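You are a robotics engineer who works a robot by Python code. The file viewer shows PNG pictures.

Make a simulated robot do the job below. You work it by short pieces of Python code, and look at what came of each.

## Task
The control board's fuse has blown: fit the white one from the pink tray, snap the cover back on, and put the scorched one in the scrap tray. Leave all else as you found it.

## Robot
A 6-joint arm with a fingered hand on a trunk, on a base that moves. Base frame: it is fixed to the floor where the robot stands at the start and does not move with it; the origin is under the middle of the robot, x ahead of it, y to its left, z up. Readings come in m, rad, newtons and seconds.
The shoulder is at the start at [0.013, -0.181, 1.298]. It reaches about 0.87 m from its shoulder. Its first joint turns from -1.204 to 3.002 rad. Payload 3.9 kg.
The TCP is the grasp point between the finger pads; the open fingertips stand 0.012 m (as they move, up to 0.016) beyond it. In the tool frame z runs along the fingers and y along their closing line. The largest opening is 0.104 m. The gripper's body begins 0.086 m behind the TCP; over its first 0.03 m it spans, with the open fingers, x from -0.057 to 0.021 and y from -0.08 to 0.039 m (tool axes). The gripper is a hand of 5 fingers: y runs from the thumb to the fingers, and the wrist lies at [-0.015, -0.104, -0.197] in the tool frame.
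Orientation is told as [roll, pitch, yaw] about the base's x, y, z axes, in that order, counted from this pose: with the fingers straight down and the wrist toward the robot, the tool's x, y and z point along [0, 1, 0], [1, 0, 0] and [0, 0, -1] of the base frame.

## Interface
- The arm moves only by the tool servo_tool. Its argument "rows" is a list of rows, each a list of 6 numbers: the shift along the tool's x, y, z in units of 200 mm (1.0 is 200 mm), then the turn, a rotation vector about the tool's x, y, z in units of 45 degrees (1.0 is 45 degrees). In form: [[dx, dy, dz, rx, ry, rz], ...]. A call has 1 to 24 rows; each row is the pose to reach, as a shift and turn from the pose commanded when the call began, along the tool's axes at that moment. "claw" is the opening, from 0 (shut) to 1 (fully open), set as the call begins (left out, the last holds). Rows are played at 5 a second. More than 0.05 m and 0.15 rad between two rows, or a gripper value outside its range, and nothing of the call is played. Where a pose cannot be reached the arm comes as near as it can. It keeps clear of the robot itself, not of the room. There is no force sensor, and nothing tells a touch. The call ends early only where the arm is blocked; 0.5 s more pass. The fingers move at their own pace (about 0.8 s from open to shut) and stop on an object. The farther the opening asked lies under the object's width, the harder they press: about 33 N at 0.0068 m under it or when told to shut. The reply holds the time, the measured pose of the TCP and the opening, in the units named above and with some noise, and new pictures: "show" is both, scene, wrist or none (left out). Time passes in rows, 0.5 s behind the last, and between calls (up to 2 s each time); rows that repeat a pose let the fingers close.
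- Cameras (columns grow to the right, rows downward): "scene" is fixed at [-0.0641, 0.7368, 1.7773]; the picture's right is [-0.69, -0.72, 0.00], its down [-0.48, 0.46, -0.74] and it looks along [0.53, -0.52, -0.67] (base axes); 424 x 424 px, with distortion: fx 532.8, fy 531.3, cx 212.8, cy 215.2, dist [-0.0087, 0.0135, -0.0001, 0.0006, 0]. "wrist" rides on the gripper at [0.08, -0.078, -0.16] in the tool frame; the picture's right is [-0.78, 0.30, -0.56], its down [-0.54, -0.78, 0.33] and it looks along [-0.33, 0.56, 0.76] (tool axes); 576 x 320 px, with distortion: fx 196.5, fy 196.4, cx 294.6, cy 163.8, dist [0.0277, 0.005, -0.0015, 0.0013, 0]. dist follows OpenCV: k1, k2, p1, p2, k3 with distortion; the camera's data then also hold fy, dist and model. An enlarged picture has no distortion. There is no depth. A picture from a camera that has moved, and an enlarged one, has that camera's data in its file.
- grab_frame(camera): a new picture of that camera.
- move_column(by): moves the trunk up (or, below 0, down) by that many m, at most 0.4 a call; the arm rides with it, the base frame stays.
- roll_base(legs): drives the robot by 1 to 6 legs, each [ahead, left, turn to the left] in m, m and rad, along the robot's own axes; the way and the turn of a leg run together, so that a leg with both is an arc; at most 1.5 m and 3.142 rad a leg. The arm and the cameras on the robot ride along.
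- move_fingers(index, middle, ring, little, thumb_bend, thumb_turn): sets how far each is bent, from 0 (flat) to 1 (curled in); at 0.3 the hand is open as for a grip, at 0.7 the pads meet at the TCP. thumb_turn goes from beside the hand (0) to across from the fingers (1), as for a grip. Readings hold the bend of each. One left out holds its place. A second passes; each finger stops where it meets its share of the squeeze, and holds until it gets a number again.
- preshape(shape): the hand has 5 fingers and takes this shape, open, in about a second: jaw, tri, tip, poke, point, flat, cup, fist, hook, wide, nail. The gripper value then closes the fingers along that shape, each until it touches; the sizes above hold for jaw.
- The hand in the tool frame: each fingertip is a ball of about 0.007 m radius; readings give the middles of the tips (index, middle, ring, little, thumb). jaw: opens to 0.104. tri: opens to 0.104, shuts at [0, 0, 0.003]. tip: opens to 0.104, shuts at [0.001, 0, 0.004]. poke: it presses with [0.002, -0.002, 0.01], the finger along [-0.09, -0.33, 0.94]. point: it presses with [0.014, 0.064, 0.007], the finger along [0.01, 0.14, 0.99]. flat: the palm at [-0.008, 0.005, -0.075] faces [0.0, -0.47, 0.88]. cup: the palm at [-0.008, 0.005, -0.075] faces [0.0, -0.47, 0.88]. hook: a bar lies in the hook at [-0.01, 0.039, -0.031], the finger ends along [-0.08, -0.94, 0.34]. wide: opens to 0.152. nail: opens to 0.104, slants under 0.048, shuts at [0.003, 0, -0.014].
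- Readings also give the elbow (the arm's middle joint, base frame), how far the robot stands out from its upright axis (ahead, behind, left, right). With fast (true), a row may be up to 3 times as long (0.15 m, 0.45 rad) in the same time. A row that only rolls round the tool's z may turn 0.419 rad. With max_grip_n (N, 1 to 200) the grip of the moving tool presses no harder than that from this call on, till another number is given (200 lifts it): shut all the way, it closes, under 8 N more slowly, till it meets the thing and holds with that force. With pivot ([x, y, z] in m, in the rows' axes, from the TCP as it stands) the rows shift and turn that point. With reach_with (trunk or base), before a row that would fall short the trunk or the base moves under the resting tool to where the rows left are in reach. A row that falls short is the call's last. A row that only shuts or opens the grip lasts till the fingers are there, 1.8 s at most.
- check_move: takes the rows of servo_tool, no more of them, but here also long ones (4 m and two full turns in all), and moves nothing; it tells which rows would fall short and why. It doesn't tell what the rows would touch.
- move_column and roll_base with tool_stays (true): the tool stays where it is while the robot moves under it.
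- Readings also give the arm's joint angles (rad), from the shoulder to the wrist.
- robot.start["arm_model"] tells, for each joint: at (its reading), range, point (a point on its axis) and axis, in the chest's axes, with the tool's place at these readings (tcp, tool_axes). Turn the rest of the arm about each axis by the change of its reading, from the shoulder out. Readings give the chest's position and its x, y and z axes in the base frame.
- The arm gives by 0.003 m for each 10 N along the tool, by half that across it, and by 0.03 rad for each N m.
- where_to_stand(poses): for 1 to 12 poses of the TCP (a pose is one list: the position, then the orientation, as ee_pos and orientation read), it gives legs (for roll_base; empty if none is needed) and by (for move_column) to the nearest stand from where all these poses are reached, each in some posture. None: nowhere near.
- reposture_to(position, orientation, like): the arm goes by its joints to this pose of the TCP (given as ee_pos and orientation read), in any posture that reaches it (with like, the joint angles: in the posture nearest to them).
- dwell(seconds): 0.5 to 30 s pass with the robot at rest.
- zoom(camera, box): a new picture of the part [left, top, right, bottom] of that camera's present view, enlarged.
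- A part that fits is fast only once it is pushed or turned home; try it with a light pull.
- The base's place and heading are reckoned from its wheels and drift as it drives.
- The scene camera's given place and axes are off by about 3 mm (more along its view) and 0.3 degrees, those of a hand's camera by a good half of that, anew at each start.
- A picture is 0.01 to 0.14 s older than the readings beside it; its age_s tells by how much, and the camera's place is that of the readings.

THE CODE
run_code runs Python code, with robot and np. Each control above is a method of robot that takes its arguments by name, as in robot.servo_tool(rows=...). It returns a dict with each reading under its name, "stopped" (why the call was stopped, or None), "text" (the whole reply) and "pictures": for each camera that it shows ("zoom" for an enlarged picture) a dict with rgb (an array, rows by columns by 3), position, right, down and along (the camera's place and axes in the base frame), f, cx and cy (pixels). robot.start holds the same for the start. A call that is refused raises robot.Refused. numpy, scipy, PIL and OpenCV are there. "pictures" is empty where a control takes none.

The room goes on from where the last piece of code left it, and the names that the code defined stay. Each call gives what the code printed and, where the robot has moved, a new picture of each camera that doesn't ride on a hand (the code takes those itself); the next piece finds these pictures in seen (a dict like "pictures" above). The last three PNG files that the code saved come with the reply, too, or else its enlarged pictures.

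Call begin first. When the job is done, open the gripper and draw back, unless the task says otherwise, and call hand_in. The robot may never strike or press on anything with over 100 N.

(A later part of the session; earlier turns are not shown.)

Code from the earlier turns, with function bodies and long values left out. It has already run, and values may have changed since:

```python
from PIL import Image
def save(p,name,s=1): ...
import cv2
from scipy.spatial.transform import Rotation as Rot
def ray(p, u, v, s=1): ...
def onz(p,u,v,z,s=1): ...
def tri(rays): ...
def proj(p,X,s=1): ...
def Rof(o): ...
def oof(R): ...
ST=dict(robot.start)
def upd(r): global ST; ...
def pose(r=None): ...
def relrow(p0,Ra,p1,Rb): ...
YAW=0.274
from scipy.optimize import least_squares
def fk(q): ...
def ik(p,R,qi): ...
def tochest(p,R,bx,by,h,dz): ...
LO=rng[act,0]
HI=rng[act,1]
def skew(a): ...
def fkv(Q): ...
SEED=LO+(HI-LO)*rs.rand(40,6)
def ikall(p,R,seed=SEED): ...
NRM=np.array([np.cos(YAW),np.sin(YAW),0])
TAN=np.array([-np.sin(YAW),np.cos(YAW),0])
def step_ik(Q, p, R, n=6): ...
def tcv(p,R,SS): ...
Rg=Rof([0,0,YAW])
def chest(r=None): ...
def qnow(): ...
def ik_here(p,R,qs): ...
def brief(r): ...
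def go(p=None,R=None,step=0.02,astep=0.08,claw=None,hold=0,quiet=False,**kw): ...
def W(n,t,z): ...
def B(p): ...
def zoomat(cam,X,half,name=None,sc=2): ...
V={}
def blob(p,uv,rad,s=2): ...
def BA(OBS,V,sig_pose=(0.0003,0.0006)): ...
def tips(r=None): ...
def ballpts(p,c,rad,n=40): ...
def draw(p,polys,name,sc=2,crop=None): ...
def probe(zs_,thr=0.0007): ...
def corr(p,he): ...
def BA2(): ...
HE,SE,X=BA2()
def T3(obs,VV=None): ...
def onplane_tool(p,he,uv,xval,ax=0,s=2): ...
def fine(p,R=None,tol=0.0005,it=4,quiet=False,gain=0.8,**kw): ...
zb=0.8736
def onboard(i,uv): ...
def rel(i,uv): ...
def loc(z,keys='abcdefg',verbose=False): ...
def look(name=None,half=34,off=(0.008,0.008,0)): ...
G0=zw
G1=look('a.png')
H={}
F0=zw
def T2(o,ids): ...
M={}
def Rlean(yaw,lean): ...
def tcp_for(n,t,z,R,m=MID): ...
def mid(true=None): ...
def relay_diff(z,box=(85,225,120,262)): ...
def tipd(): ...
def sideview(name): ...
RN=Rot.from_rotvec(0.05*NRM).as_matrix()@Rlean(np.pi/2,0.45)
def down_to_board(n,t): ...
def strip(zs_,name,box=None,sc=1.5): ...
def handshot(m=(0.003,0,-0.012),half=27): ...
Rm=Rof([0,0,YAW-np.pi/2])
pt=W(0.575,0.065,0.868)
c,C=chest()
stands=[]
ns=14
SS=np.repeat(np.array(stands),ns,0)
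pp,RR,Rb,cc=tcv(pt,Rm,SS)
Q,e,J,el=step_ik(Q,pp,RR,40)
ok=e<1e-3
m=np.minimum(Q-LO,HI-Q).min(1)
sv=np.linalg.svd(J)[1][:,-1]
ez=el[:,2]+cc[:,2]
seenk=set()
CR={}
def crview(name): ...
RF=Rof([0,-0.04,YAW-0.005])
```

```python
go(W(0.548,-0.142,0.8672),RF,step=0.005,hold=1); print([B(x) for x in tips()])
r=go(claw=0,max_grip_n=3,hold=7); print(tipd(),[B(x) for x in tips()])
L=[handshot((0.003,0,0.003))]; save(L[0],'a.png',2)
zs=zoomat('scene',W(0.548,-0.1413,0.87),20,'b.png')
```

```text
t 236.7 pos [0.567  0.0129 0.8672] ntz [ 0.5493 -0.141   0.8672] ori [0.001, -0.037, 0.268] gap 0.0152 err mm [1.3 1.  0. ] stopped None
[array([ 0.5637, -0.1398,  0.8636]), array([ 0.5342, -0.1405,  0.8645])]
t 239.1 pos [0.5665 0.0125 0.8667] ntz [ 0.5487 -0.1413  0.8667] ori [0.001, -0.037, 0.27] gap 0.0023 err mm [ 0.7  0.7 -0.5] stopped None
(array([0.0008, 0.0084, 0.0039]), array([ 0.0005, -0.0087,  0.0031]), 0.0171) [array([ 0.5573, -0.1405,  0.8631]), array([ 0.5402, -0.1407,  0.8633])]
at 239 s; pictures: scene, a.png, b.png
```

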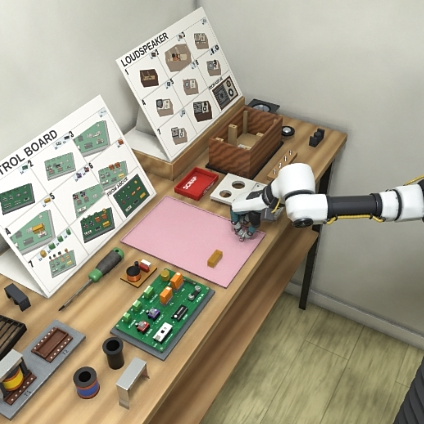

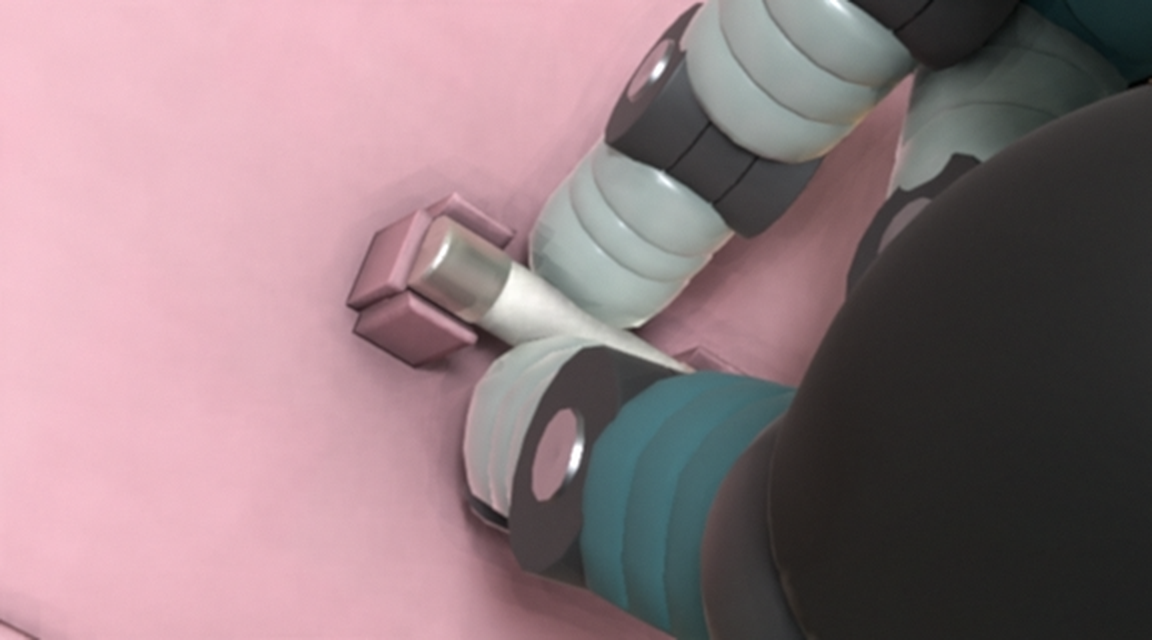

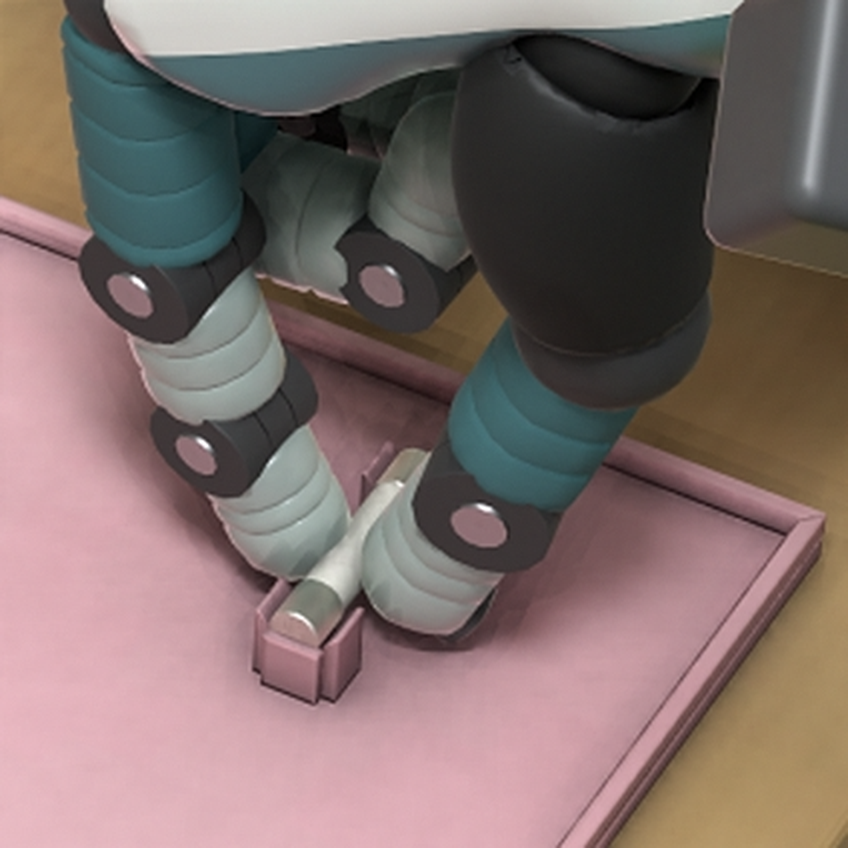

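```python
p_=robot.grab_frame(camera='wrist')['pictures']['wrist']; pt,R=pose(); u,v=proj(p_,pt+R@np.array([0.003,0,0.003])); HB=[int(u)-48,int(v)-27,int(u)+48,int(v)+27]
def hs():
    r=robot.zoom(camera='wrist',box=HB); z=r['pictures']['zoom']; z['tcp']=pose(); return z
def track(z,z0,box):
    g=lambda a:cv2.cvtColor(a['rgb'].astype(np.uint8),cv2.COLOR_RGB2LAB).astype(np.float32)
    m=cv2.matchTemplate(g(z),g(z0)[box[1]:box[3],box[0]:box[2]],cv2.TM_CCOEFF_NORMED)
    m2=cv2.resize(m,None,fx=8,fy=8,interpolation=cv2.INTER_CUBIC); _,mx,_,l=cv2.minMaxLoc(m2)
    return np.round((np.array(l)+.5)/8-.5-box[:2],2),round(mx,2)
L=[hs()]
go(W(0.548,-0.142,0.8697),RF,step=0.005,max_grip_n=2); print(tipd()); L.append(hs())
for k in range(2):
    r=upd(robot.dwell(seconds=1.5)); print(tipd()); L.append(hs())
strip(L,'a.png',box=(150,40,450,260),sc=1.8)
for z in L: print(track(z,L[1],(222,122,262,150)))
```

```text
t 239.7 pos [0.5656 0.0119 0.8702] ntz [ 0.5477 -0.1416  0.8702] ori [0.001, -0.038, 0.27] gap 0.001 err mm [-0.3  0.4  0.5] stopped None
(array([0.0008, 0.0084, 0.0039]), array([ 0.0005, -0.0087,  0.0031]), 0.0171)
(array([0.0008, 0.0084, 0.0039]), array([ 0.0005, -0.0087,  0.0031]), 0.0171)
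(array([0.0008, 0.0084, 0.0039]), array([ 0.0005, -0.0087,  0.0031]), 0.0171)
(array([0.44, 0.19]), 0.95)
(array([ 0.19, -0.31]), 1.0)
(array([ 0.56, -0.44]), 1.0)
(array([ 0.56, -0.44]), 1.0)
at 243 s; pictures: scene, a.png
```

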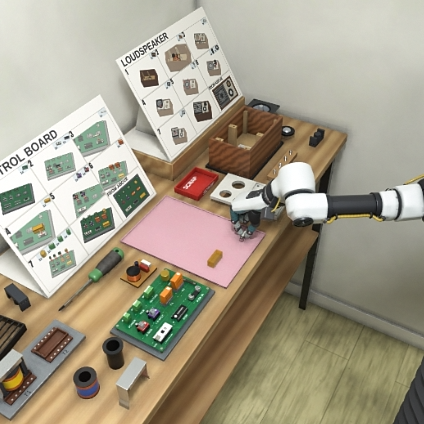

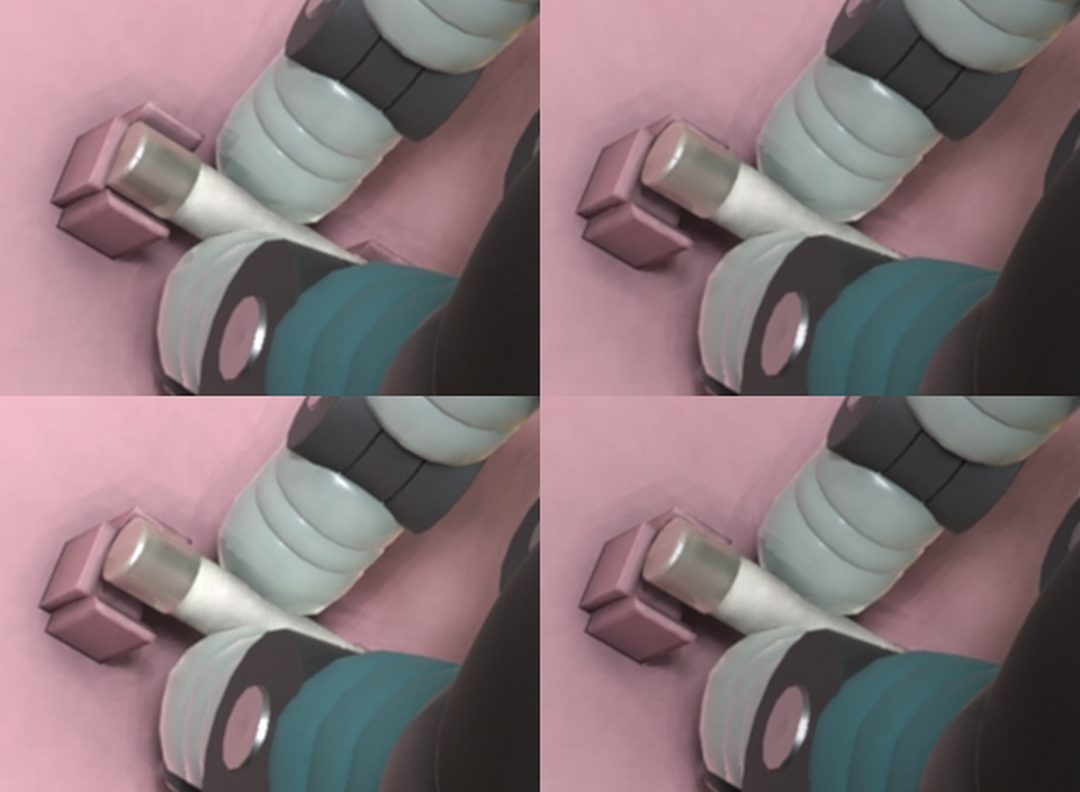

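```python
Z_GRIP=L[0]; REF=L[1]; TB=(222,122,262,150)
go(W(0.548,-0.142,0.878),RF,step=0.004); z=hs(); print(track(z,REF,TB),tipd())
save(z,'a.png',2); Z_HELD=z
zs=zoomat('scene',W(0.548,-0.1413,0.872),14,'b.png')
im=Image.fromarray(z['rgb'][80:200,190:370].astype(np.uint8)).resize((1080,720),Image.BICUBIC); im.save('c.png')
```

```text
t 243.5 pos [0.5661 0.0122 0.8787] ntz [ 0.5483 -0.1414  0.8787] ori [-0.001, -0.036, 0.269] gap 0.0008 err mm [0.3 0.6 0.7] stopped None
(array([0.44, 3.44]), 0.94) (array([0.0008, 0.0084, 0.0039]), array([-0.0008, -0.0092,  0.0028]), 0.0177)
at 244 s; pictures: scene, a.png, b.png, c.png
```

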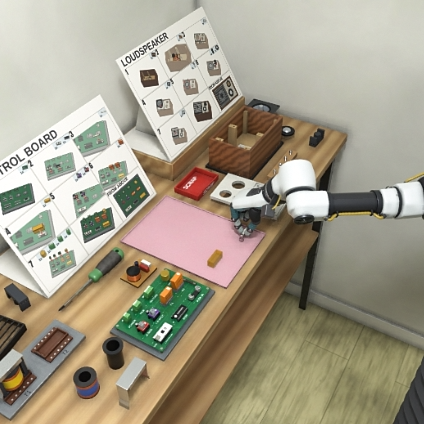

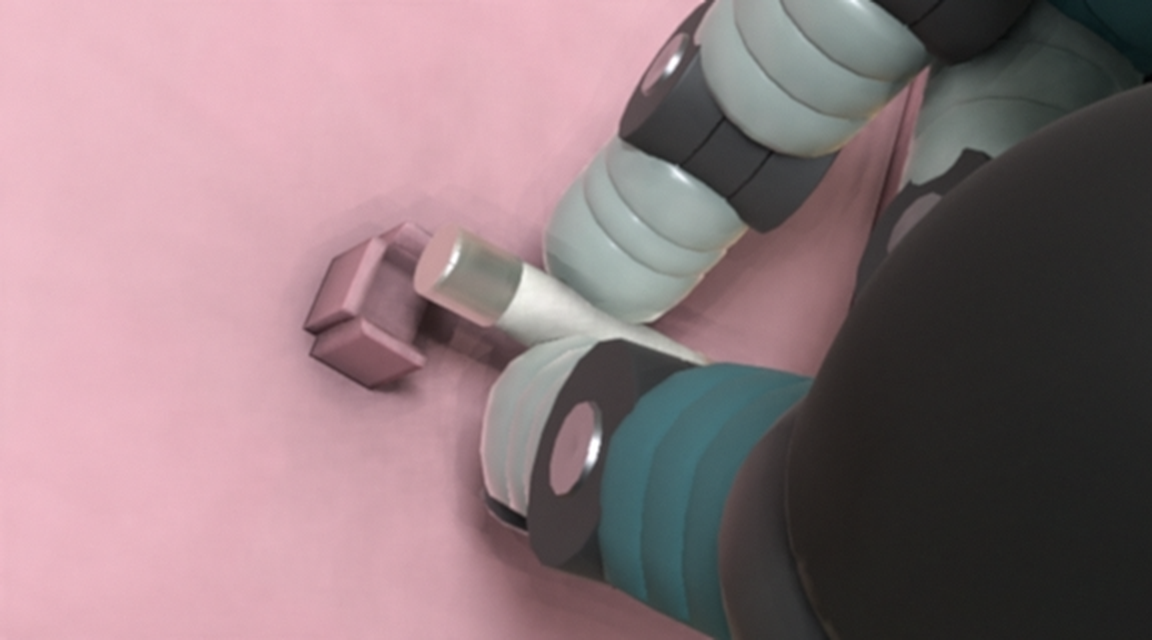

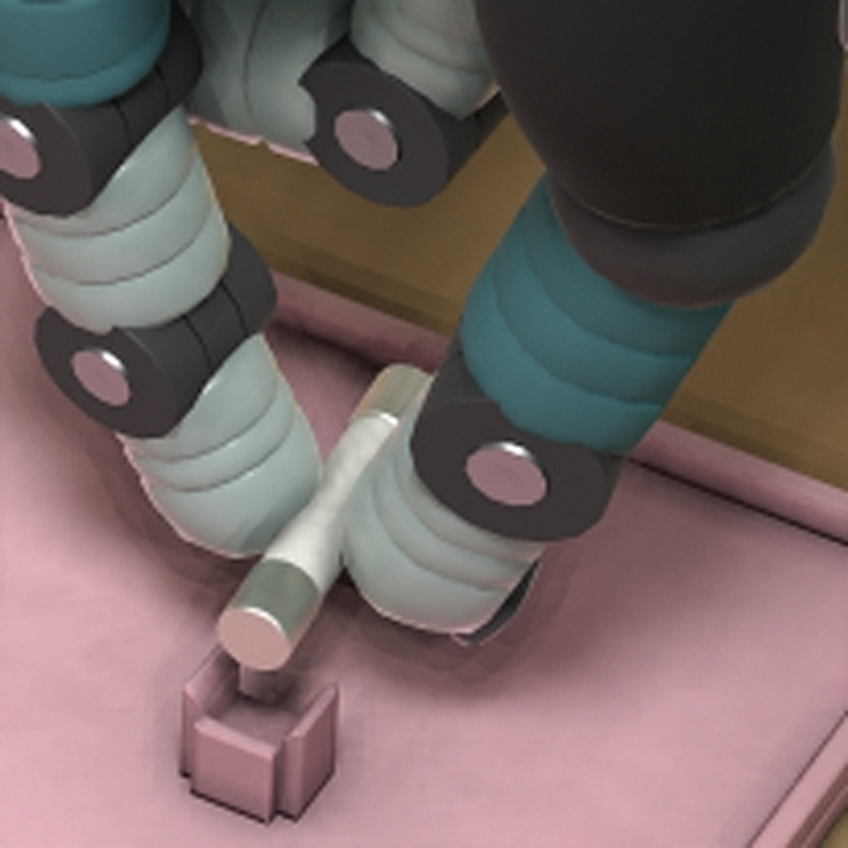

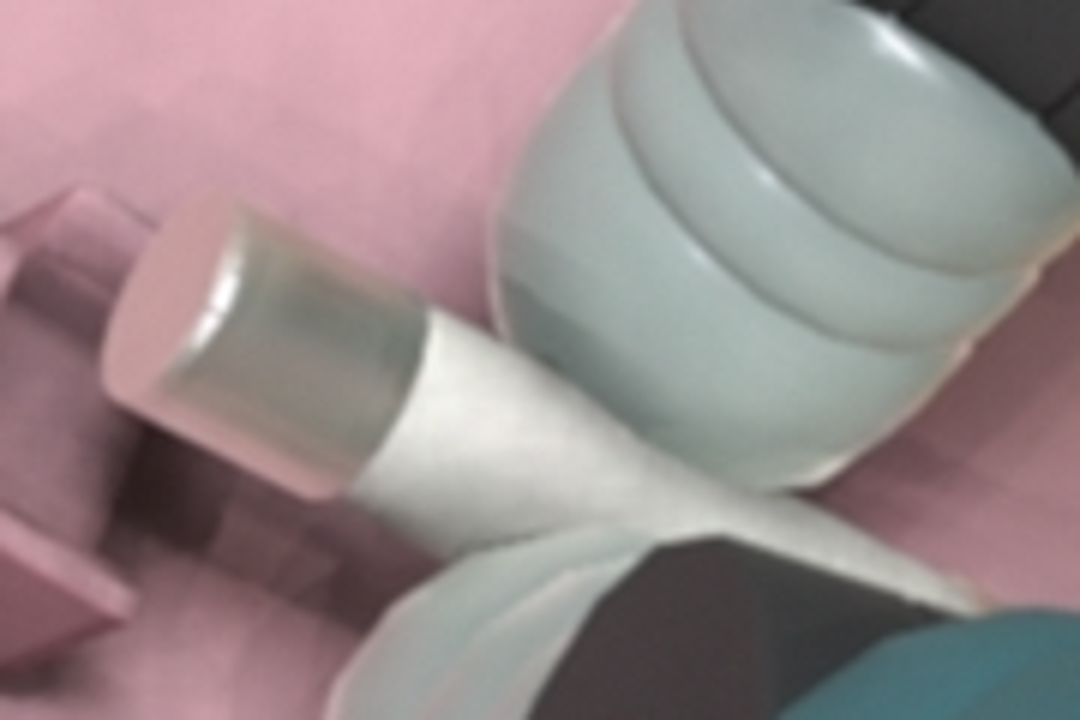

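```python
def toolcam(z,he):
    pc=corr(z,he); pt,R=z['tcp']; q=dict(pc); q['position']=R.T@(pc['position']-pt)
    for a in ('right','down','along'): q[a]=R.T@pc[a]
    return q
def c6(u,v): return ((u+.5)/6-.5+190,(v+.5)/6-.5+80)
tw=toolcam(Z_HELD,HE); ts=toolcam(zs,SE)
def linedist(cam,uv,s,c,a):
    o,d=ray(cam,*uv,s); n=np.cross(d,a); n/=np.linalg.norm(n); return abs((o-c)@n)
def axis(x): return np.array([np.cos(x[3])*np.cos(x[4]),np.sin(x[3])*np.cos(x[4]),np.sin(x[4])])
def f(x):
    c=x[:3];a=axis(x); r=[]
    r+=list((proj(tw,c+0.0159*a)-c6(172,300))/1.0); r+=list((proj(tw,c+0.0095*a)-c6(376,398))/1.0)
    for uv,rad in [((436,309),x[7]),((880,535),x[7]),((960,585),x[7]),((350,492),x[7]),((430,550),x[7]),((300,232),0.00317),((410,290),0.00317),((200,445),0.00317),((300,495),0.00317)]:
        r.append((linedist(tw,c6(*uv),1,c,a)-rad)/0.00012)
    t2=dict(ts); t2['cx']=ts['cx']+x[5]; t2['cy']=ts['cy']+x[6]
    r+=list((proj(t2,c+0.0159*a,2)-(252,637))/2.0)
    for uv,rad in [((255,563),0.00317),((352,417),0.00317),((378,377),0.00317),((317,605),0.00317)]: r.append((linedist(t2,uv,2,c,a)-rad)/0.0002)
    r+=[(c[2]-0.0032)/0.0005,x[4]/0.025,x[5]/8,x[6]/8,(x[7]-0.00295)/0.0001]
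    return np.array(r)
r=least_squares(f,[0,0,0.003,0,0,0,0,0.003],x_scale=[1e-3]*3+[1e-2]*2+[1,1,1e-4]); print(r.x,r.fun.round(1)); print(np.sqrt(np.diag(np.linalg.inv(r.jac.T@r.jac))))
FC=r.x[:3]; FA=axis(r.x); REF=Z_HELD; TB=(222,126,262,152)
def fusepoly(c,a,cam):
    d=c-cam['position']; n=np.cross(d,a); n/=np.linalg.norm(n); m=np.cross(a,n); out=[]
    for s_ in (-1,1): out.append([c+0.0159*a+s_*0.00317*n,c-0.0159*a+s_*0.00317*n])
    for l in (0.0159,0.0095,-0.0095,-0.0159): out.append([c+l*a+0.00317*(np.cos(t)*n+np.sin(t)*m) for t in np.linspace(0,2*np.pi,24)])
    return out
draw(Z_HELD,[(tw,pl,(0,0,255)) for pl in fusepoly(FC,FA,tw)],'a.png',sc=4,crop=(700,300,1600,900))
```

```text
[  0.0011  -0.0013   0.0034  -0.0591   0.0211 -16.6381  -0.062    0.0028] [ 0.6 -0.6 -0.4  0.   0.2  1.2 -0.5 -2.8  0.6 -1.3 -1.4  0.1  0.   0.5  0.1 -0.3 -0.7 -0.7 -1.4  0.5  0.8 -2.1 -0.  -1. ]
[0.0003 0.0002 0.0005 0.0107 0.0233 1.3334 1.5454 0.0001]
at 244 s; pictures: a.png
```

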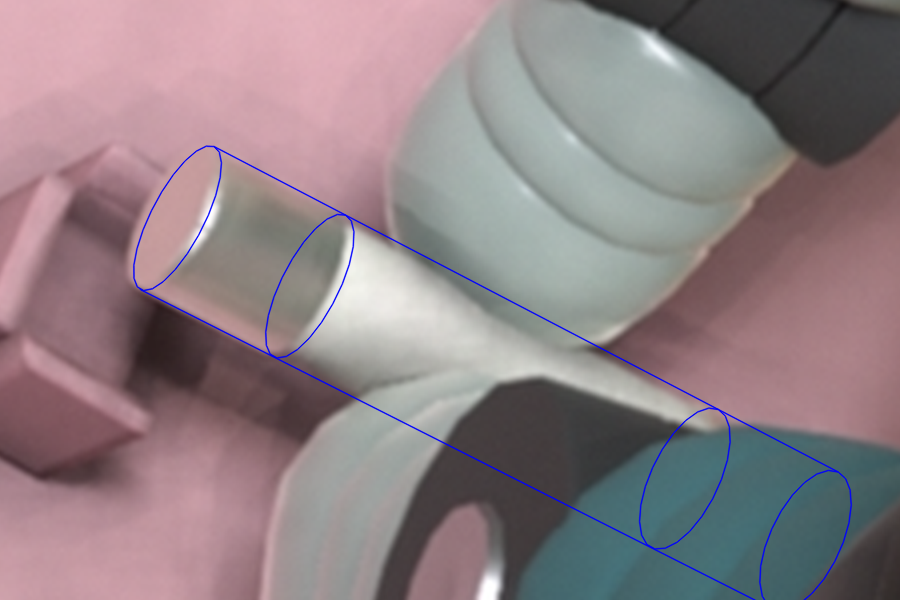

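```python
RI=Rof([0,-0.06,YAW-0.07]); print(B(RI@FA))
HC=np.array([0.5511,0.0898,0.885])
def tcp_f(n,t,z): return W(n,t,z)-RI@FC
go(W(0.548,-0.142,0.92),RF,step=0.008); print(track(hs(),REF,TB),tipd())
go(tcp_f(0.5511,0.0898,0.92),RI,step=0.02); print(track(hs(),REF,TB),tipd())
def fcheck(name=None):
    z=look(half=34); tr=track(hs(),REF,TB)
    p,R=z['true']; c=p+R@FC; a=R@FA
    print('  FUSE off mm',((B(c)-HC)*1000).round(2),'dir',B(a).round(3),'track',tr,tipd()[2])
    if name: draw(z,[(z['cam'],pl,(0,0,255)) for pl in fusepoly(c,a,z['cam'])]+[(z['cam'],[H[i],H[j]],(255,0,0)) for i,j in (('fl_l','fl_r'),('fr_l','fr_r'),('nl_l','nl_r'),('el_f','el_n'))],name,sc=4,crop=(650,350,1750,1100))
    return B(c)-HC
go(tcp_f(0.5511,0.0898,0.90),RI,step=0.006); fcheck()
go(tcp_f(0.5511,0.0898,0.893),RI,step=0.004); fcheck('a.png')
zs=zoomat('scene',W(0.551,0.0898,0.888),16,'b.png')
```

```text
[ 0.0123  0.9996 -0.0246]
t 245.1 pos [0.5668 0.0127 0.9211] ntz [ 0.5491 -0.1411  0.9211] ori [0.0, -0.037, 0.271] gap 0.0008 err mm [1.1 0.9 1.1] stopped None
(array([-0.44,  0.81]), 0.97) (array([0.0008, 0.0084, 0.0039]), array([-0.0008, -0.0092,  0.0028]), 0.0177)
t 248.9 pos [0.5076 0.2361 0.9242] ntz [0.5525 0.0899 0.9242] ori [0.002, -0.061, 0.206] gap 0.0035 err mm [0.4 1.3 0.7] stopped None
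(array([ 1.31, -3.44]), 0.78) (array([0.0008, 0.0084, 0.0039]), array([-0.0005, -0.0094,  0.0029]), 0.0179)
t 250.2 pos [0.5069 0.2343 0.9041] ntz [0.5514 0.0884 0.9041] ori [0.003, -0.06, 0.206] gap 0.0035 err mm [-0.7 -0.2  0.6] stopped None
  dots abcdefg cost 8.1 true [0.551  0.0881 0.9048] true-read mm [-0.36 -0.32  0.69] rot [ 1.   0.1 -1.5]
  FUSE off mm [-1.1  -0.51 16.28] dir [ 0.012  1.    -0.021] track (array([ 0.69, -2.44]), 0.76) 0.0179
t 251.2 pos [0.5081 0.2345 0.8956] ntz [0.5526 0.0883 0.8956] ori [0.003, -0.06, 0.206] gap 0.0035 err mm [ 0.5 -0.3 -0.9] stopped None
  dots abcdefg cost 7.3 true [0.5526 0.0876 0.895 ] true-read mm [ 0.04 -0.62 -0.57] rot [ 0.6  0.4 -1. ]
  FUSE off mm [ 0.51 -0.95  6.52] dir [ 0.011  1.    -0.021] track (array([ 0.44, -1.81]), 0.76) 0.0179
at 251 s; pictures: scene, a.png, b.png
```

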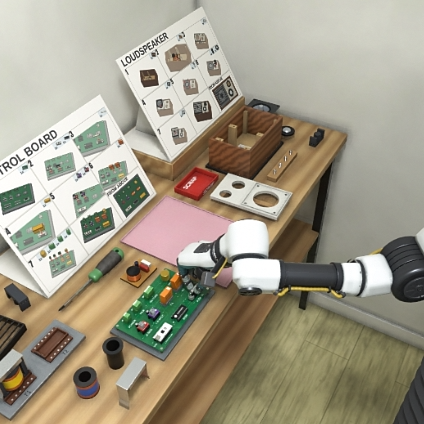

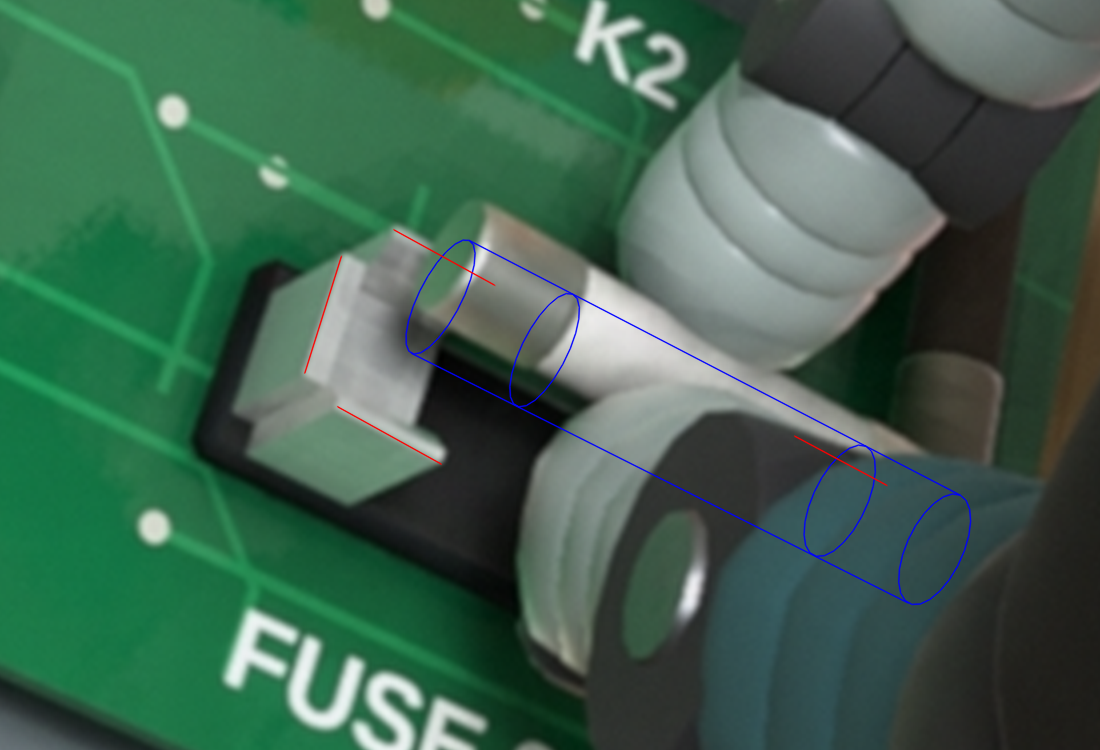

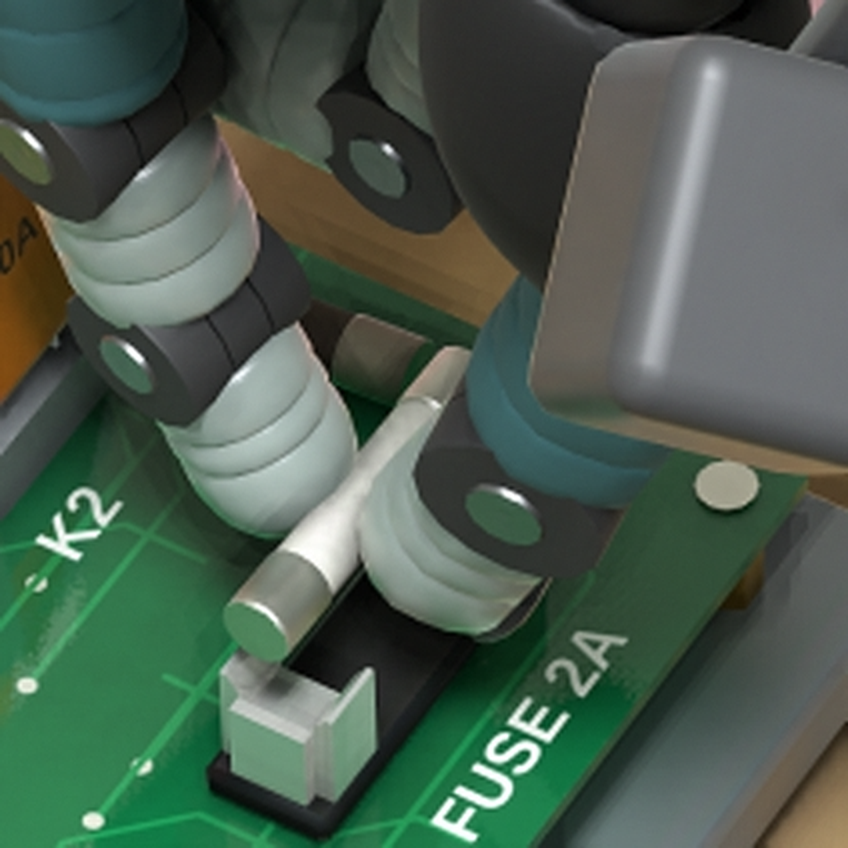

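```python
zl=look(half=34); Z2=hs(); zs=zoomat('scene',W(0.551,0.0898,0.888),16)
def c4(u,v): return ((u+650+.5)/4-.5,(v+350+.5)/4-.5)
tw=toolcam(zl,HE)
# scene camera, shifted so that the holder's known corners match
sc_=corr(zs,SE)
for k in ('fl_l','nl_r','el_f','el_n'): print(k,proj(sc_,H[k],2))
print(proj(sc_,X['a'],2),proj(sc_,X['d'],2),proj(sc_,X['s'],2))
dsh=(np.array([93,821])-proj(sc_,X['a'],2)+np.array([27,686])-proj(sc_,X['d'],2)+np.array([727,485])-proj(sc_,X['s'],2))/3/2; print(dsh)
zs['tcp']=zl['true']; ts=toolcam(zs,SE); ts['cx']+=dsh[0]; ts['cy']+=dsh[1]
def f(x):
    c=x[:3];a=axis(x); r=[]
    r+=list((proj(tw,c+0.0159*a)-c4(453,259))/1.0); r+=list((proj(tw,c+0.0095*a)-c4(560,321))/1.0)
    for uv,rad in [((595,271),.00285),((800,380),.00285),((860,417),.00285),((545,372),.00285),((580,393),.00285),((520,226),0.00317),((580,260),0.00317),((470,340),0.00317),((520,369),0.00317),((900,438),0.00317)]:
        r.append((linedist(tw,c4(*uv),1,c,a)-rad)/0.00012)
    t2=dict(ts); t2['cx']=ts['cx']+x[5]; t2['cy']=ts['cy']+x[6]
    r+=list((proj(t2,c+0.0159*a,2)-(256,629))/2.0)
    for uv,rad in [((250,580),0.00317),((275,551),0.00317),((412,380),0.00317),((430,358),0.00317),((330,607),0.00317)]: r.append((linedist(t2,uv,2,c,a)-rad)/0.0002)
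    r+=[(c[2]-0.0032)/0.001,x[4]/0.08,x[5]/1.5,x[6]/1.5]
    return np.array(r)
r=least_squares(f,[0,0,0.003,0,0,0,0],x_scale=[1e-3]*3+[1e-2]*2+[1,1]); print(r.x,r.fun.round(1)); print(np.sqrt(np.diag(np.linalg.inv(r.jac.T@r.jac))))
draw(zl,[(tw,pl,(0,0,255)) for pl in fusepoly(r.x[:3],axis(r.x),tw)],'a.png',sc=4,crop=(650,350,1750,1100))
draw(zs,[(ts,pl,(0,0,255)) for pl in fusepoly(r.x[:3],axis(r.x),ts)],'b.png',sc=2)
fit=r.x
```

```text
dots abcdefg cost 7.3 true [0.5526 0.0876 0.895 ] true-read mm [ 0.04 -0.62 -0.57] rot [ 0.6  0.4 -1.1]
fl_l [221.0123 676.2994]
nl_r [375.6305 673.095 ]
el_f [229.9684 713.1452]
el_n [303.1904 744.8853]
[ 93.8935 822.2562] [ 28.6231 688.4321] [728.9936 487.391 ]
[-0.7517 -1.0132]
[ 0.0012  0.0002  0.0029 -0.0362  0.0294 -0.0455 -0.2072] [ 0.6  0.6 -0.3 -1.   0.8  2.   0.4 -0.6  0.3 -0.3 -0.8 -0.3  0.6 -1.9  0.9  0.8 -0.5 -0.9  0.3  0.3  0.6 -0.3  0.4 -0.  -0.1]
[0.0004 0.0004 0.0008 0.023  0.0502 0.9648 0.9987]
at 251 s; pictures: a.png, b.png
```

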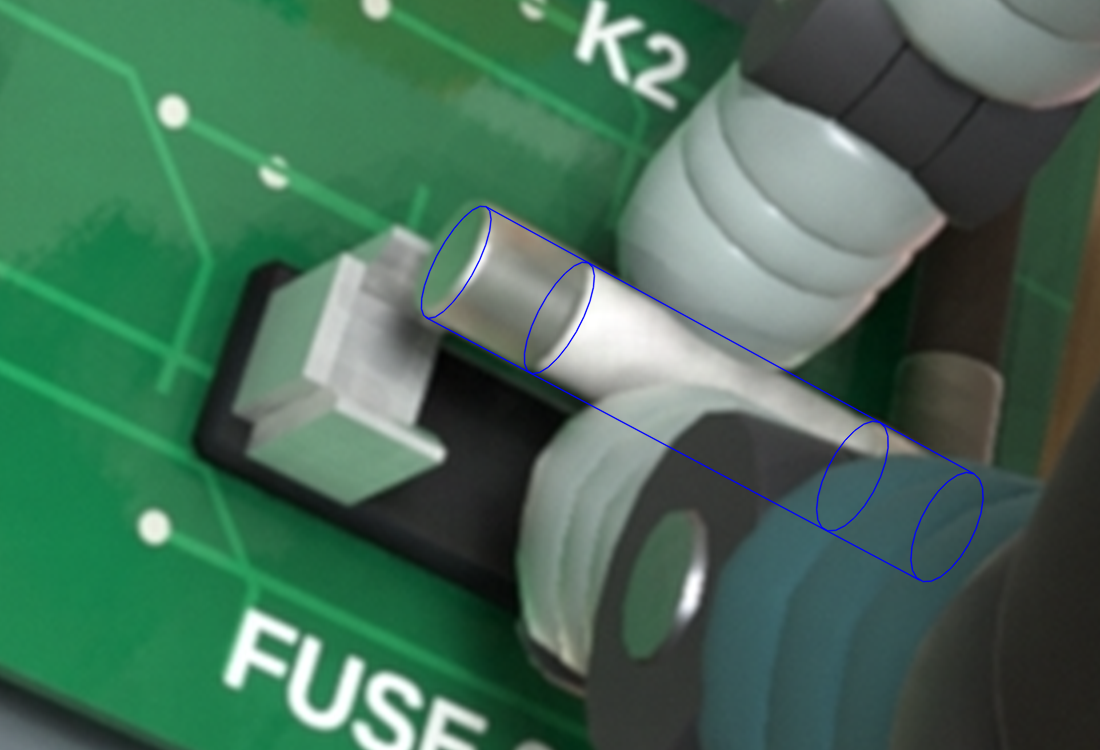

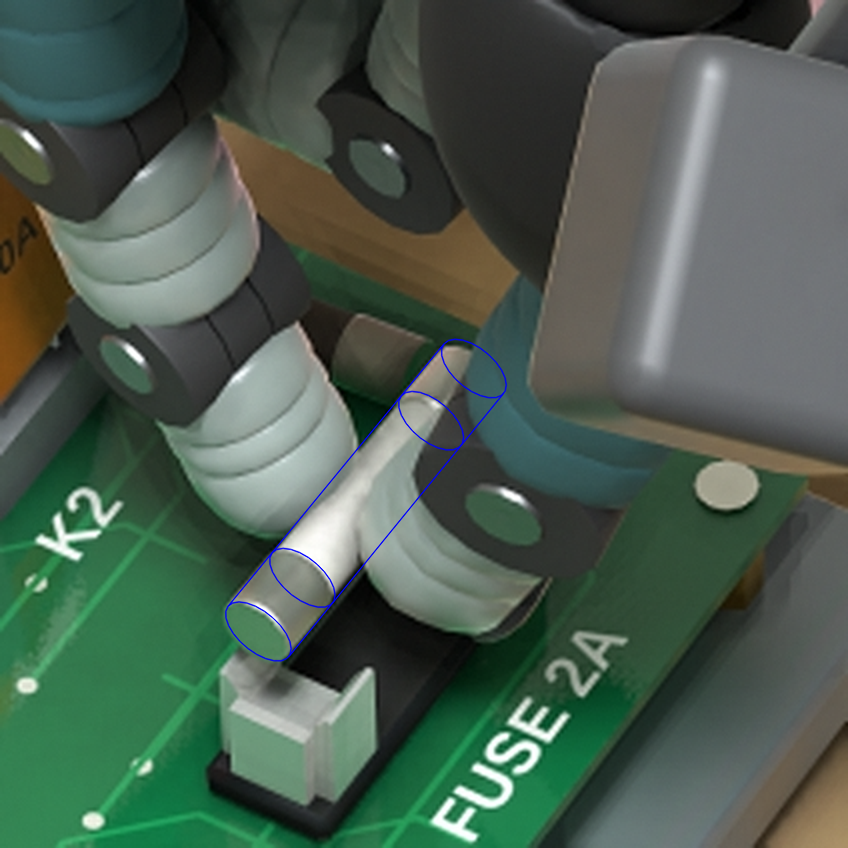

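```python
FC=fit[:3].copy(); FA=np.array([1,-0.043,0.01]); FA/=np.linalg.norm(FA)
REF=Z2; u,v=proj(toolcam(Z2,HE),FC+0.0095*FA); TB=(int(u)-10,int(v)-12,int(u)+20,int(v)+10); print(TB)
RI=Rof([0,-0.06,YAW-0.054]); print(B(RI@FA))
OFF=np.zeros(3)
def fgo(z,tol=(0.0005,0.0003),it=6):
    global OFF
    for k in range(it):
        go(tcp_f(HC[0]+OFF[0],HC[1]+OFF[1],z+OFF[2]),RI,step=0.003,quiet=True)
        e=fcheck('a.png'); e[2]-=z-HC[2]
        if abs(e[0])<tol[0] and abs(e[1])<tol[1]: break
        OFF[:2]-=0.6*e[:2]
    print('OFF',OFF*1000)
fgo(0.891)
zs=zoomat('scene',W(0.551,0.0898,0.888),16,'b.png')
```

```text
(242, 132, 272, 154)
[ 0.0117  0.9999 -0.0125]
  dots abcdeg cost 5.7 true [0.5499 0.088  0.8949] true-read mm [ 0.19 -0.95  0.23] rot [ 0.6  0.2 -1.6]
  FUSE off mm [-0.76 -0.59  7.02] dir [ 0.012  1.    -0.01 ] track (array([0.31, 2.31]), 1.0) 0.0179
  dots abcdeg cost 2.6 true [0.5505 0.0892 0.8954] true-read mm [ 0.06 -0.05  0.35] rot [ 0.6  0.2 -0.6]
  FUSE off mm [-0.09  0.59  7.54] dir [ 0.011  1.    -0.01 ] track (array([0.31, 2.19]), 1.0) 0.0179
  dots abcdeg cost 3.4 true [0.5508 0.0895 0.8955] true-read mm [0.37 0.15 0.43] rot [ 0.8  0.2 -0.8]
  FUSE off mm [0.16 0.91 7.62] dir [ 0.013  1.    -0.01 ] track (array([0.31, 2.31]), 1.0) 0.0179
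  dots abcdeg cost 4.4 true [0.5493 0.0878 0.8941] true-read mm [-0.82  0.15  0.05] rot [ 0.6  0.4 -0.7]
  FUSE off mm [-1.33 -0.86  6.24] dir [ 0.011  1.    -0.009] track (array([0.31, 2.19]), 1.0) 0.0179
  dots abcdeg cost 4.4 true [0.5515 0.0889 0.8934] true-read mm [-0.3   0.33 -0.42] rot [ 0.8  0.7 -0.7]
  FUSE off mm [0.82 0.31 5.48] dir [ 0.011  1.    -0.01 ] track (array([0.19, 2.19]), 1.0) 0.0179
  dots abcdeg cost 4.3 true [0.5515 0.0883 0.8943] true-read mm [ 0.5  -0.26  0.05] rot [ 0.9  0.5 -1.3]
  FUSE off mm [ 0.9  -0.28  6.35] dir [ 0.012  1.    -0.01 ] track (array([0.31, 2.31]), 1.0) 0.0179
OFF [ 0.1778 -0.0458  0.    ]
at 254 s; pictures: scene, a.png, b.png
```

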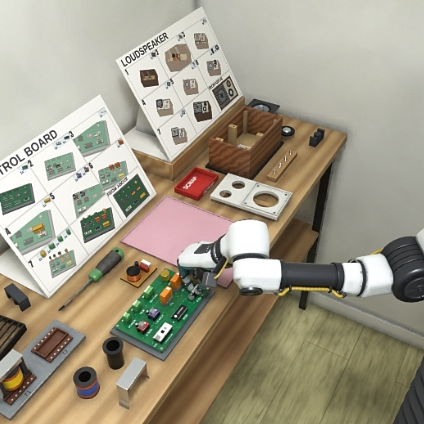

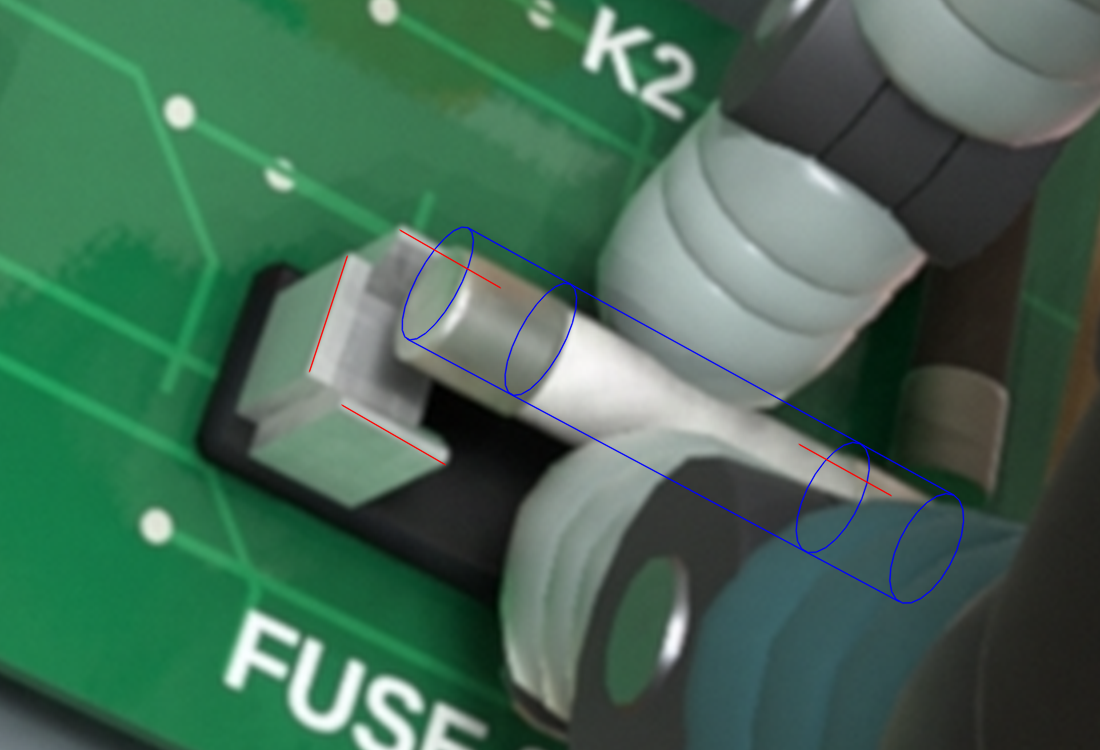

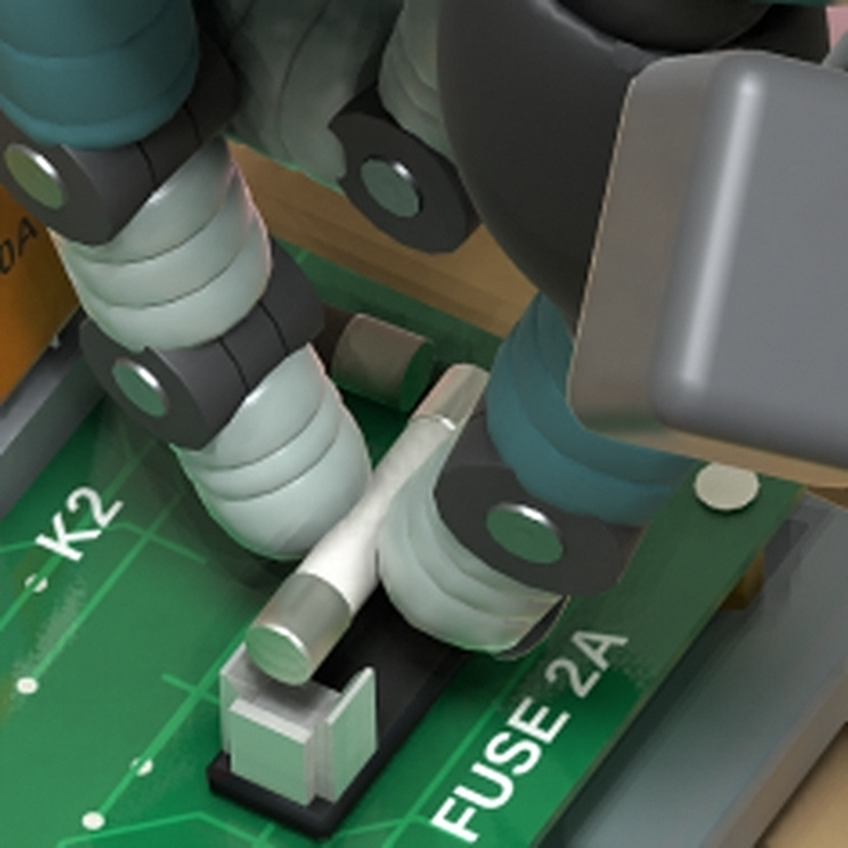

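```python
Ms=[];Rs=[]
for k,z in list(V.items())+[('g0',G0),('g1',G1),('f0',F0),('zh',Z_HELD),('zl',zl),('z2',Z2)]:
    pt,R=z['tcp']; C=np.c_[z['right'],z['down'],z['along']]; U,_,Vt=np.linalg.svd(C); C=U@Vt
    Ms.append(R.T@(z['position']-pt)); Rs.append(R.T@C)
Ms=np.array(Ms); Rr=Rot.from_matrix(np.array(Rs)); TCP_CAM=np.median(Ms,0); TCR=Rr.mean().as_matrix()
print(TCP_CAM); print(((Ms-TCP_CAM)*1000).round(1).T); print(((Rr*Rr.mean().inv()).as_rotvec()*1000).round(1).T)
print(robot.zoom(camera='wrist',box=HB).keys())
def tcp_from(z):
    C=np.c_[z['right'],z['down'],z['along']]; U,_,Vt=np.linalg.svd(C); R=U@Vt@TCR.T
    return z['position']-R@TCP_CAM,R
```

```text
[ 0.0806 -0.078  -0.1597]
[[ 0.4  1.5 -0.7 -0.8  0.  -0.6  0.3 -1.   2.1  0.6  0.   0.9 -0.5  0.5 -1.  -1.5  0.  -0.5 -0.2 -0.   0.5 -0.1 -0.3  1.1  1.1]
 [ 1.8  0.2  0.6  0.7 -0.3 -0.3 -0.8 -0.2  2.1  0.5 -0.6 -0.3 -1.   2.8 -0.1 -0.4 -0.8  0.8 -0.8  0.3  1.2  0.  -0.3  0.5  0.5]
 [-0.5 -0.6  0.5  2.  -0.8  0.8  1.1 -1.1 -0.8  1.8  0.1 -0.1  0.8  0.   0.5  1.4  0.8 -0.8 -1.4 -0.9 -1.   2.3  1.  -1.4 -1.4]]
[[-0.5  1.8  0.5  2.   1.4 -0.3 -1.6 -1.4  0.3 -0.8  0.3  2.3 -0.3  0.1  0.9  0.1 -0.5 -2.3 -0.9  1.1  1.7 -1.9 -1.7 -0.2 -0.2]
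 [ 1.3  2.1 -0.   2.8 -1.3 -1.7  0.3  0.1 -0.7 -0.8 -0.5  2.   0.1 -2.1 -0.3  0.4  0.7 -2.2  2.6 -0.5 -0.7 -0.1  1.6 -1.6 -1.6]
 [ 0.1 -0.6  0.  -0.2 -1.   1.3  1.3  1.2 -0.4 -2.1 -0.2  0.2 -0.6 -0.3 -0.6 -1.5 -3.2  0.3  3.3  1.1 -0.4  1.   0.1  0.5  0.5]]
dict_keys(['stopped', 'text', '5.93 times; it has an f, cx and cy of its own', 'pictures'])
at 254 s; pictures: 573_zoom.png
```

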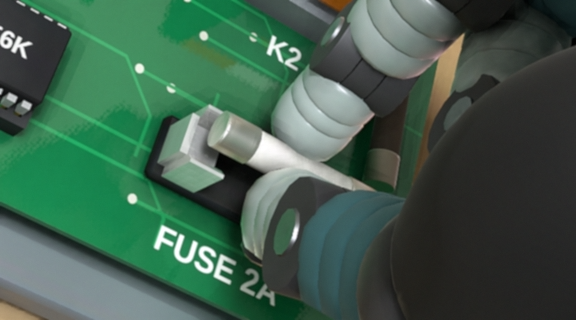

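```python
_zoomat=zoomat
def zoomat(cam,X_,half,name=None,sc=2):
    z=_zoomat(cam,X_,half,name,sc)
    if cam=='wrist': z['tcp']=tcp_from(z)
    return z
def hs():
    z=robot.zoom(camera='wrist',box=HB)['pictures']['zoom']; z['tcp']=tcp_from(z); return z
po,Ro=zl['tcp']; pn,Rn=tcp_from(zl)
FC0=Rn.T@(po+Ro@fit[:3]-pn); FA=Rn.T@Ro@FA; print(FC0,FA)
REF['tcp']=tcp_from(REF); twr=toolcam(REF,HE)
u,v=proj(twr,FC0+0.0095*FA); TB=(int(u)-14,int(v)-16,int(u)+18,int(v)+14); print(TB,track(REF,REF,TB))
def fcheck(name=None):
    global FC
    z=look(half=34); tr=track(hs(),REF,TB)
    # shift of the near cap in the picture -> shift in the tool's x,y
    b=FC0+0.0095*FA; o,d=ray(twr,*(proj(twr,b)+tr[0])); dl=o+d*(b[2]-o[2])/d[2]-b
    FC=FC0+dl*np.array([1,0.7,0]); a_=FA+np.array([0,0.3*dl[1]/0.0095,0]); a_/=np.linalg.norm(a_)
    p,R=z['true']; c=p+R@FC; a=R@a_
    print('  FUSE off mm',((B(c)-HC)*1000).round(2),'dir',B(a).round(3),'track',tr,tipd()[2])
    if name: draw(z,[(z['cam'],pl,(0,0,255)) for pl in fusepoly(c,a,z['cam'])]+[(z['cam'],[H[i],H[j]],(255,0,0)) for i,j in (('fl_l','fl_r'),('fr_l','fr_r'),('nl_l','nl_r'),('el_f','el_n'))],name,sc=4,crop=(650,350,1750,1100))
    return B(c)-HC
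e=fcheck('a.png')
```

```text
[ 0.0004 -0.0002  0.0044] [ 0.999  -0.0435  0.0084]
(238, 128, 270, 158) (array([ 0.06, -0.06]), 1.0)
  dots abcdeg cost 4.3 true [0.5517 0.0883 0.8947] true-read mm [ 0.5  -0.26  0.06] rot [ 0.9  0.5 -1.3]
  FUSE off mm [ 0.41 -1.3   5.23] dir [ 0.003  1.    -0.009] track (array([0.31, 2.31]), 1.0) 0.0179
at 254 s; pictures: a.png
```

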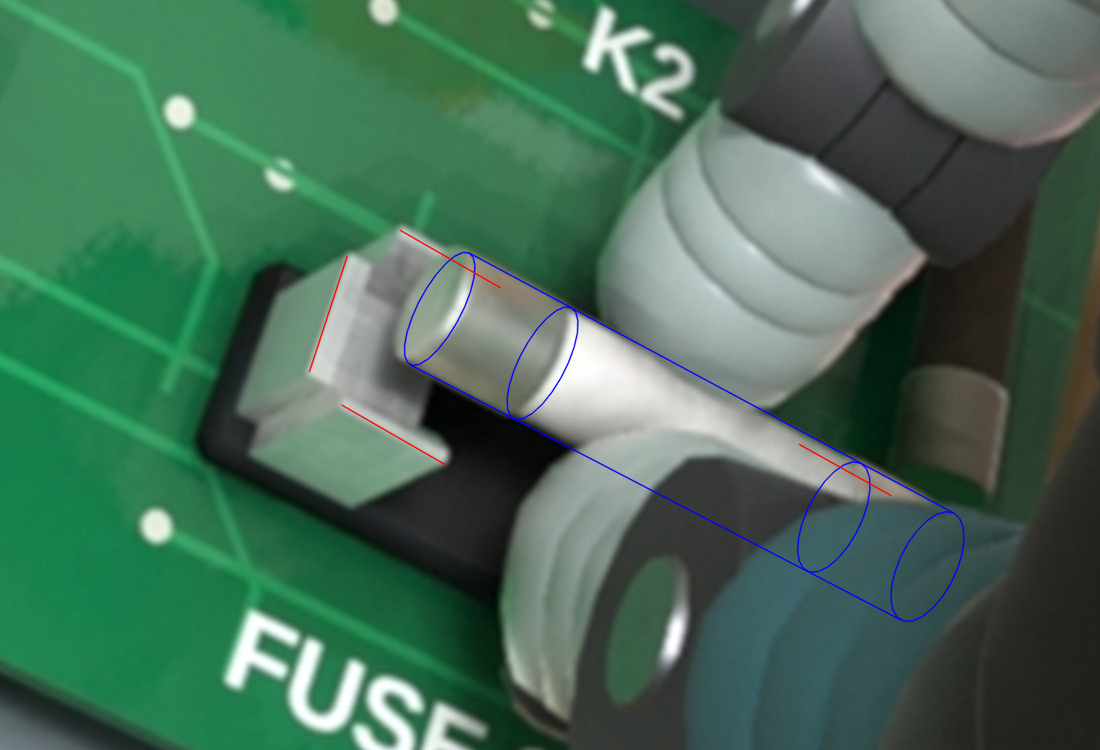

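```python
FC0=FC0+np.array([0.0003,0,0])
sightd=(FC0-twr['position']); sightd/=sightd[2]; FC0=FC0-sightd*0.0005; print(FC0)
FC=FC0.copy(); OFF=np.array([0.0,0.0003,0.0])
RI=Rof([0,-0.06,YAW-0.058])
fgo(0.8888,tol=(0.0007,0.0003),it=5)
zs=zoomat('scene',W(0.551,0.0898,0.888),16,'b.png')
```

```text
[ 0.0009 -0.0005  0.0039]
  dots abcdeg cost 5.5 true [0.5515 0.0894 0.8922] true-read mm [-0.11 -0.29  0.98] rot [ 0.5 -0.1 -0.3]
  FUSE off mm [-0.04  0.38  3.25] dir [ 0.003  1.    -0.008] track (array([0.31, 2.31]), 1.0) 0.0179
  dots abcdeg cost 4.7 true [0.5518 0.0897 0.8923] true-read mm [ 0.08 -0.06  0.91] rot [ 0.6 -0.1 -0.3]
  FUSE off mm [0.32 0.69 3.37] dir [ 0.002  1.    -0.007] track (array([0.19, 2.31]), 1.0) 0.0179
  dots abcdeg cost 9.9 true [0.552  0.0893 0.8926] true-read mm [ 1.05 -0.41  1.08] rot [ 1.  -0.2 -1.4]
  FUSE off mm [0.48 0.19 3.6 ] dir [ 0.002  1.    -0.01 ] track (array([0.31, 2.31]), 1.0) 0.0179
OFF [-0.1652 -0.3456  0.    ]
at 256 s; pictures: scene, a.png, b.png
```

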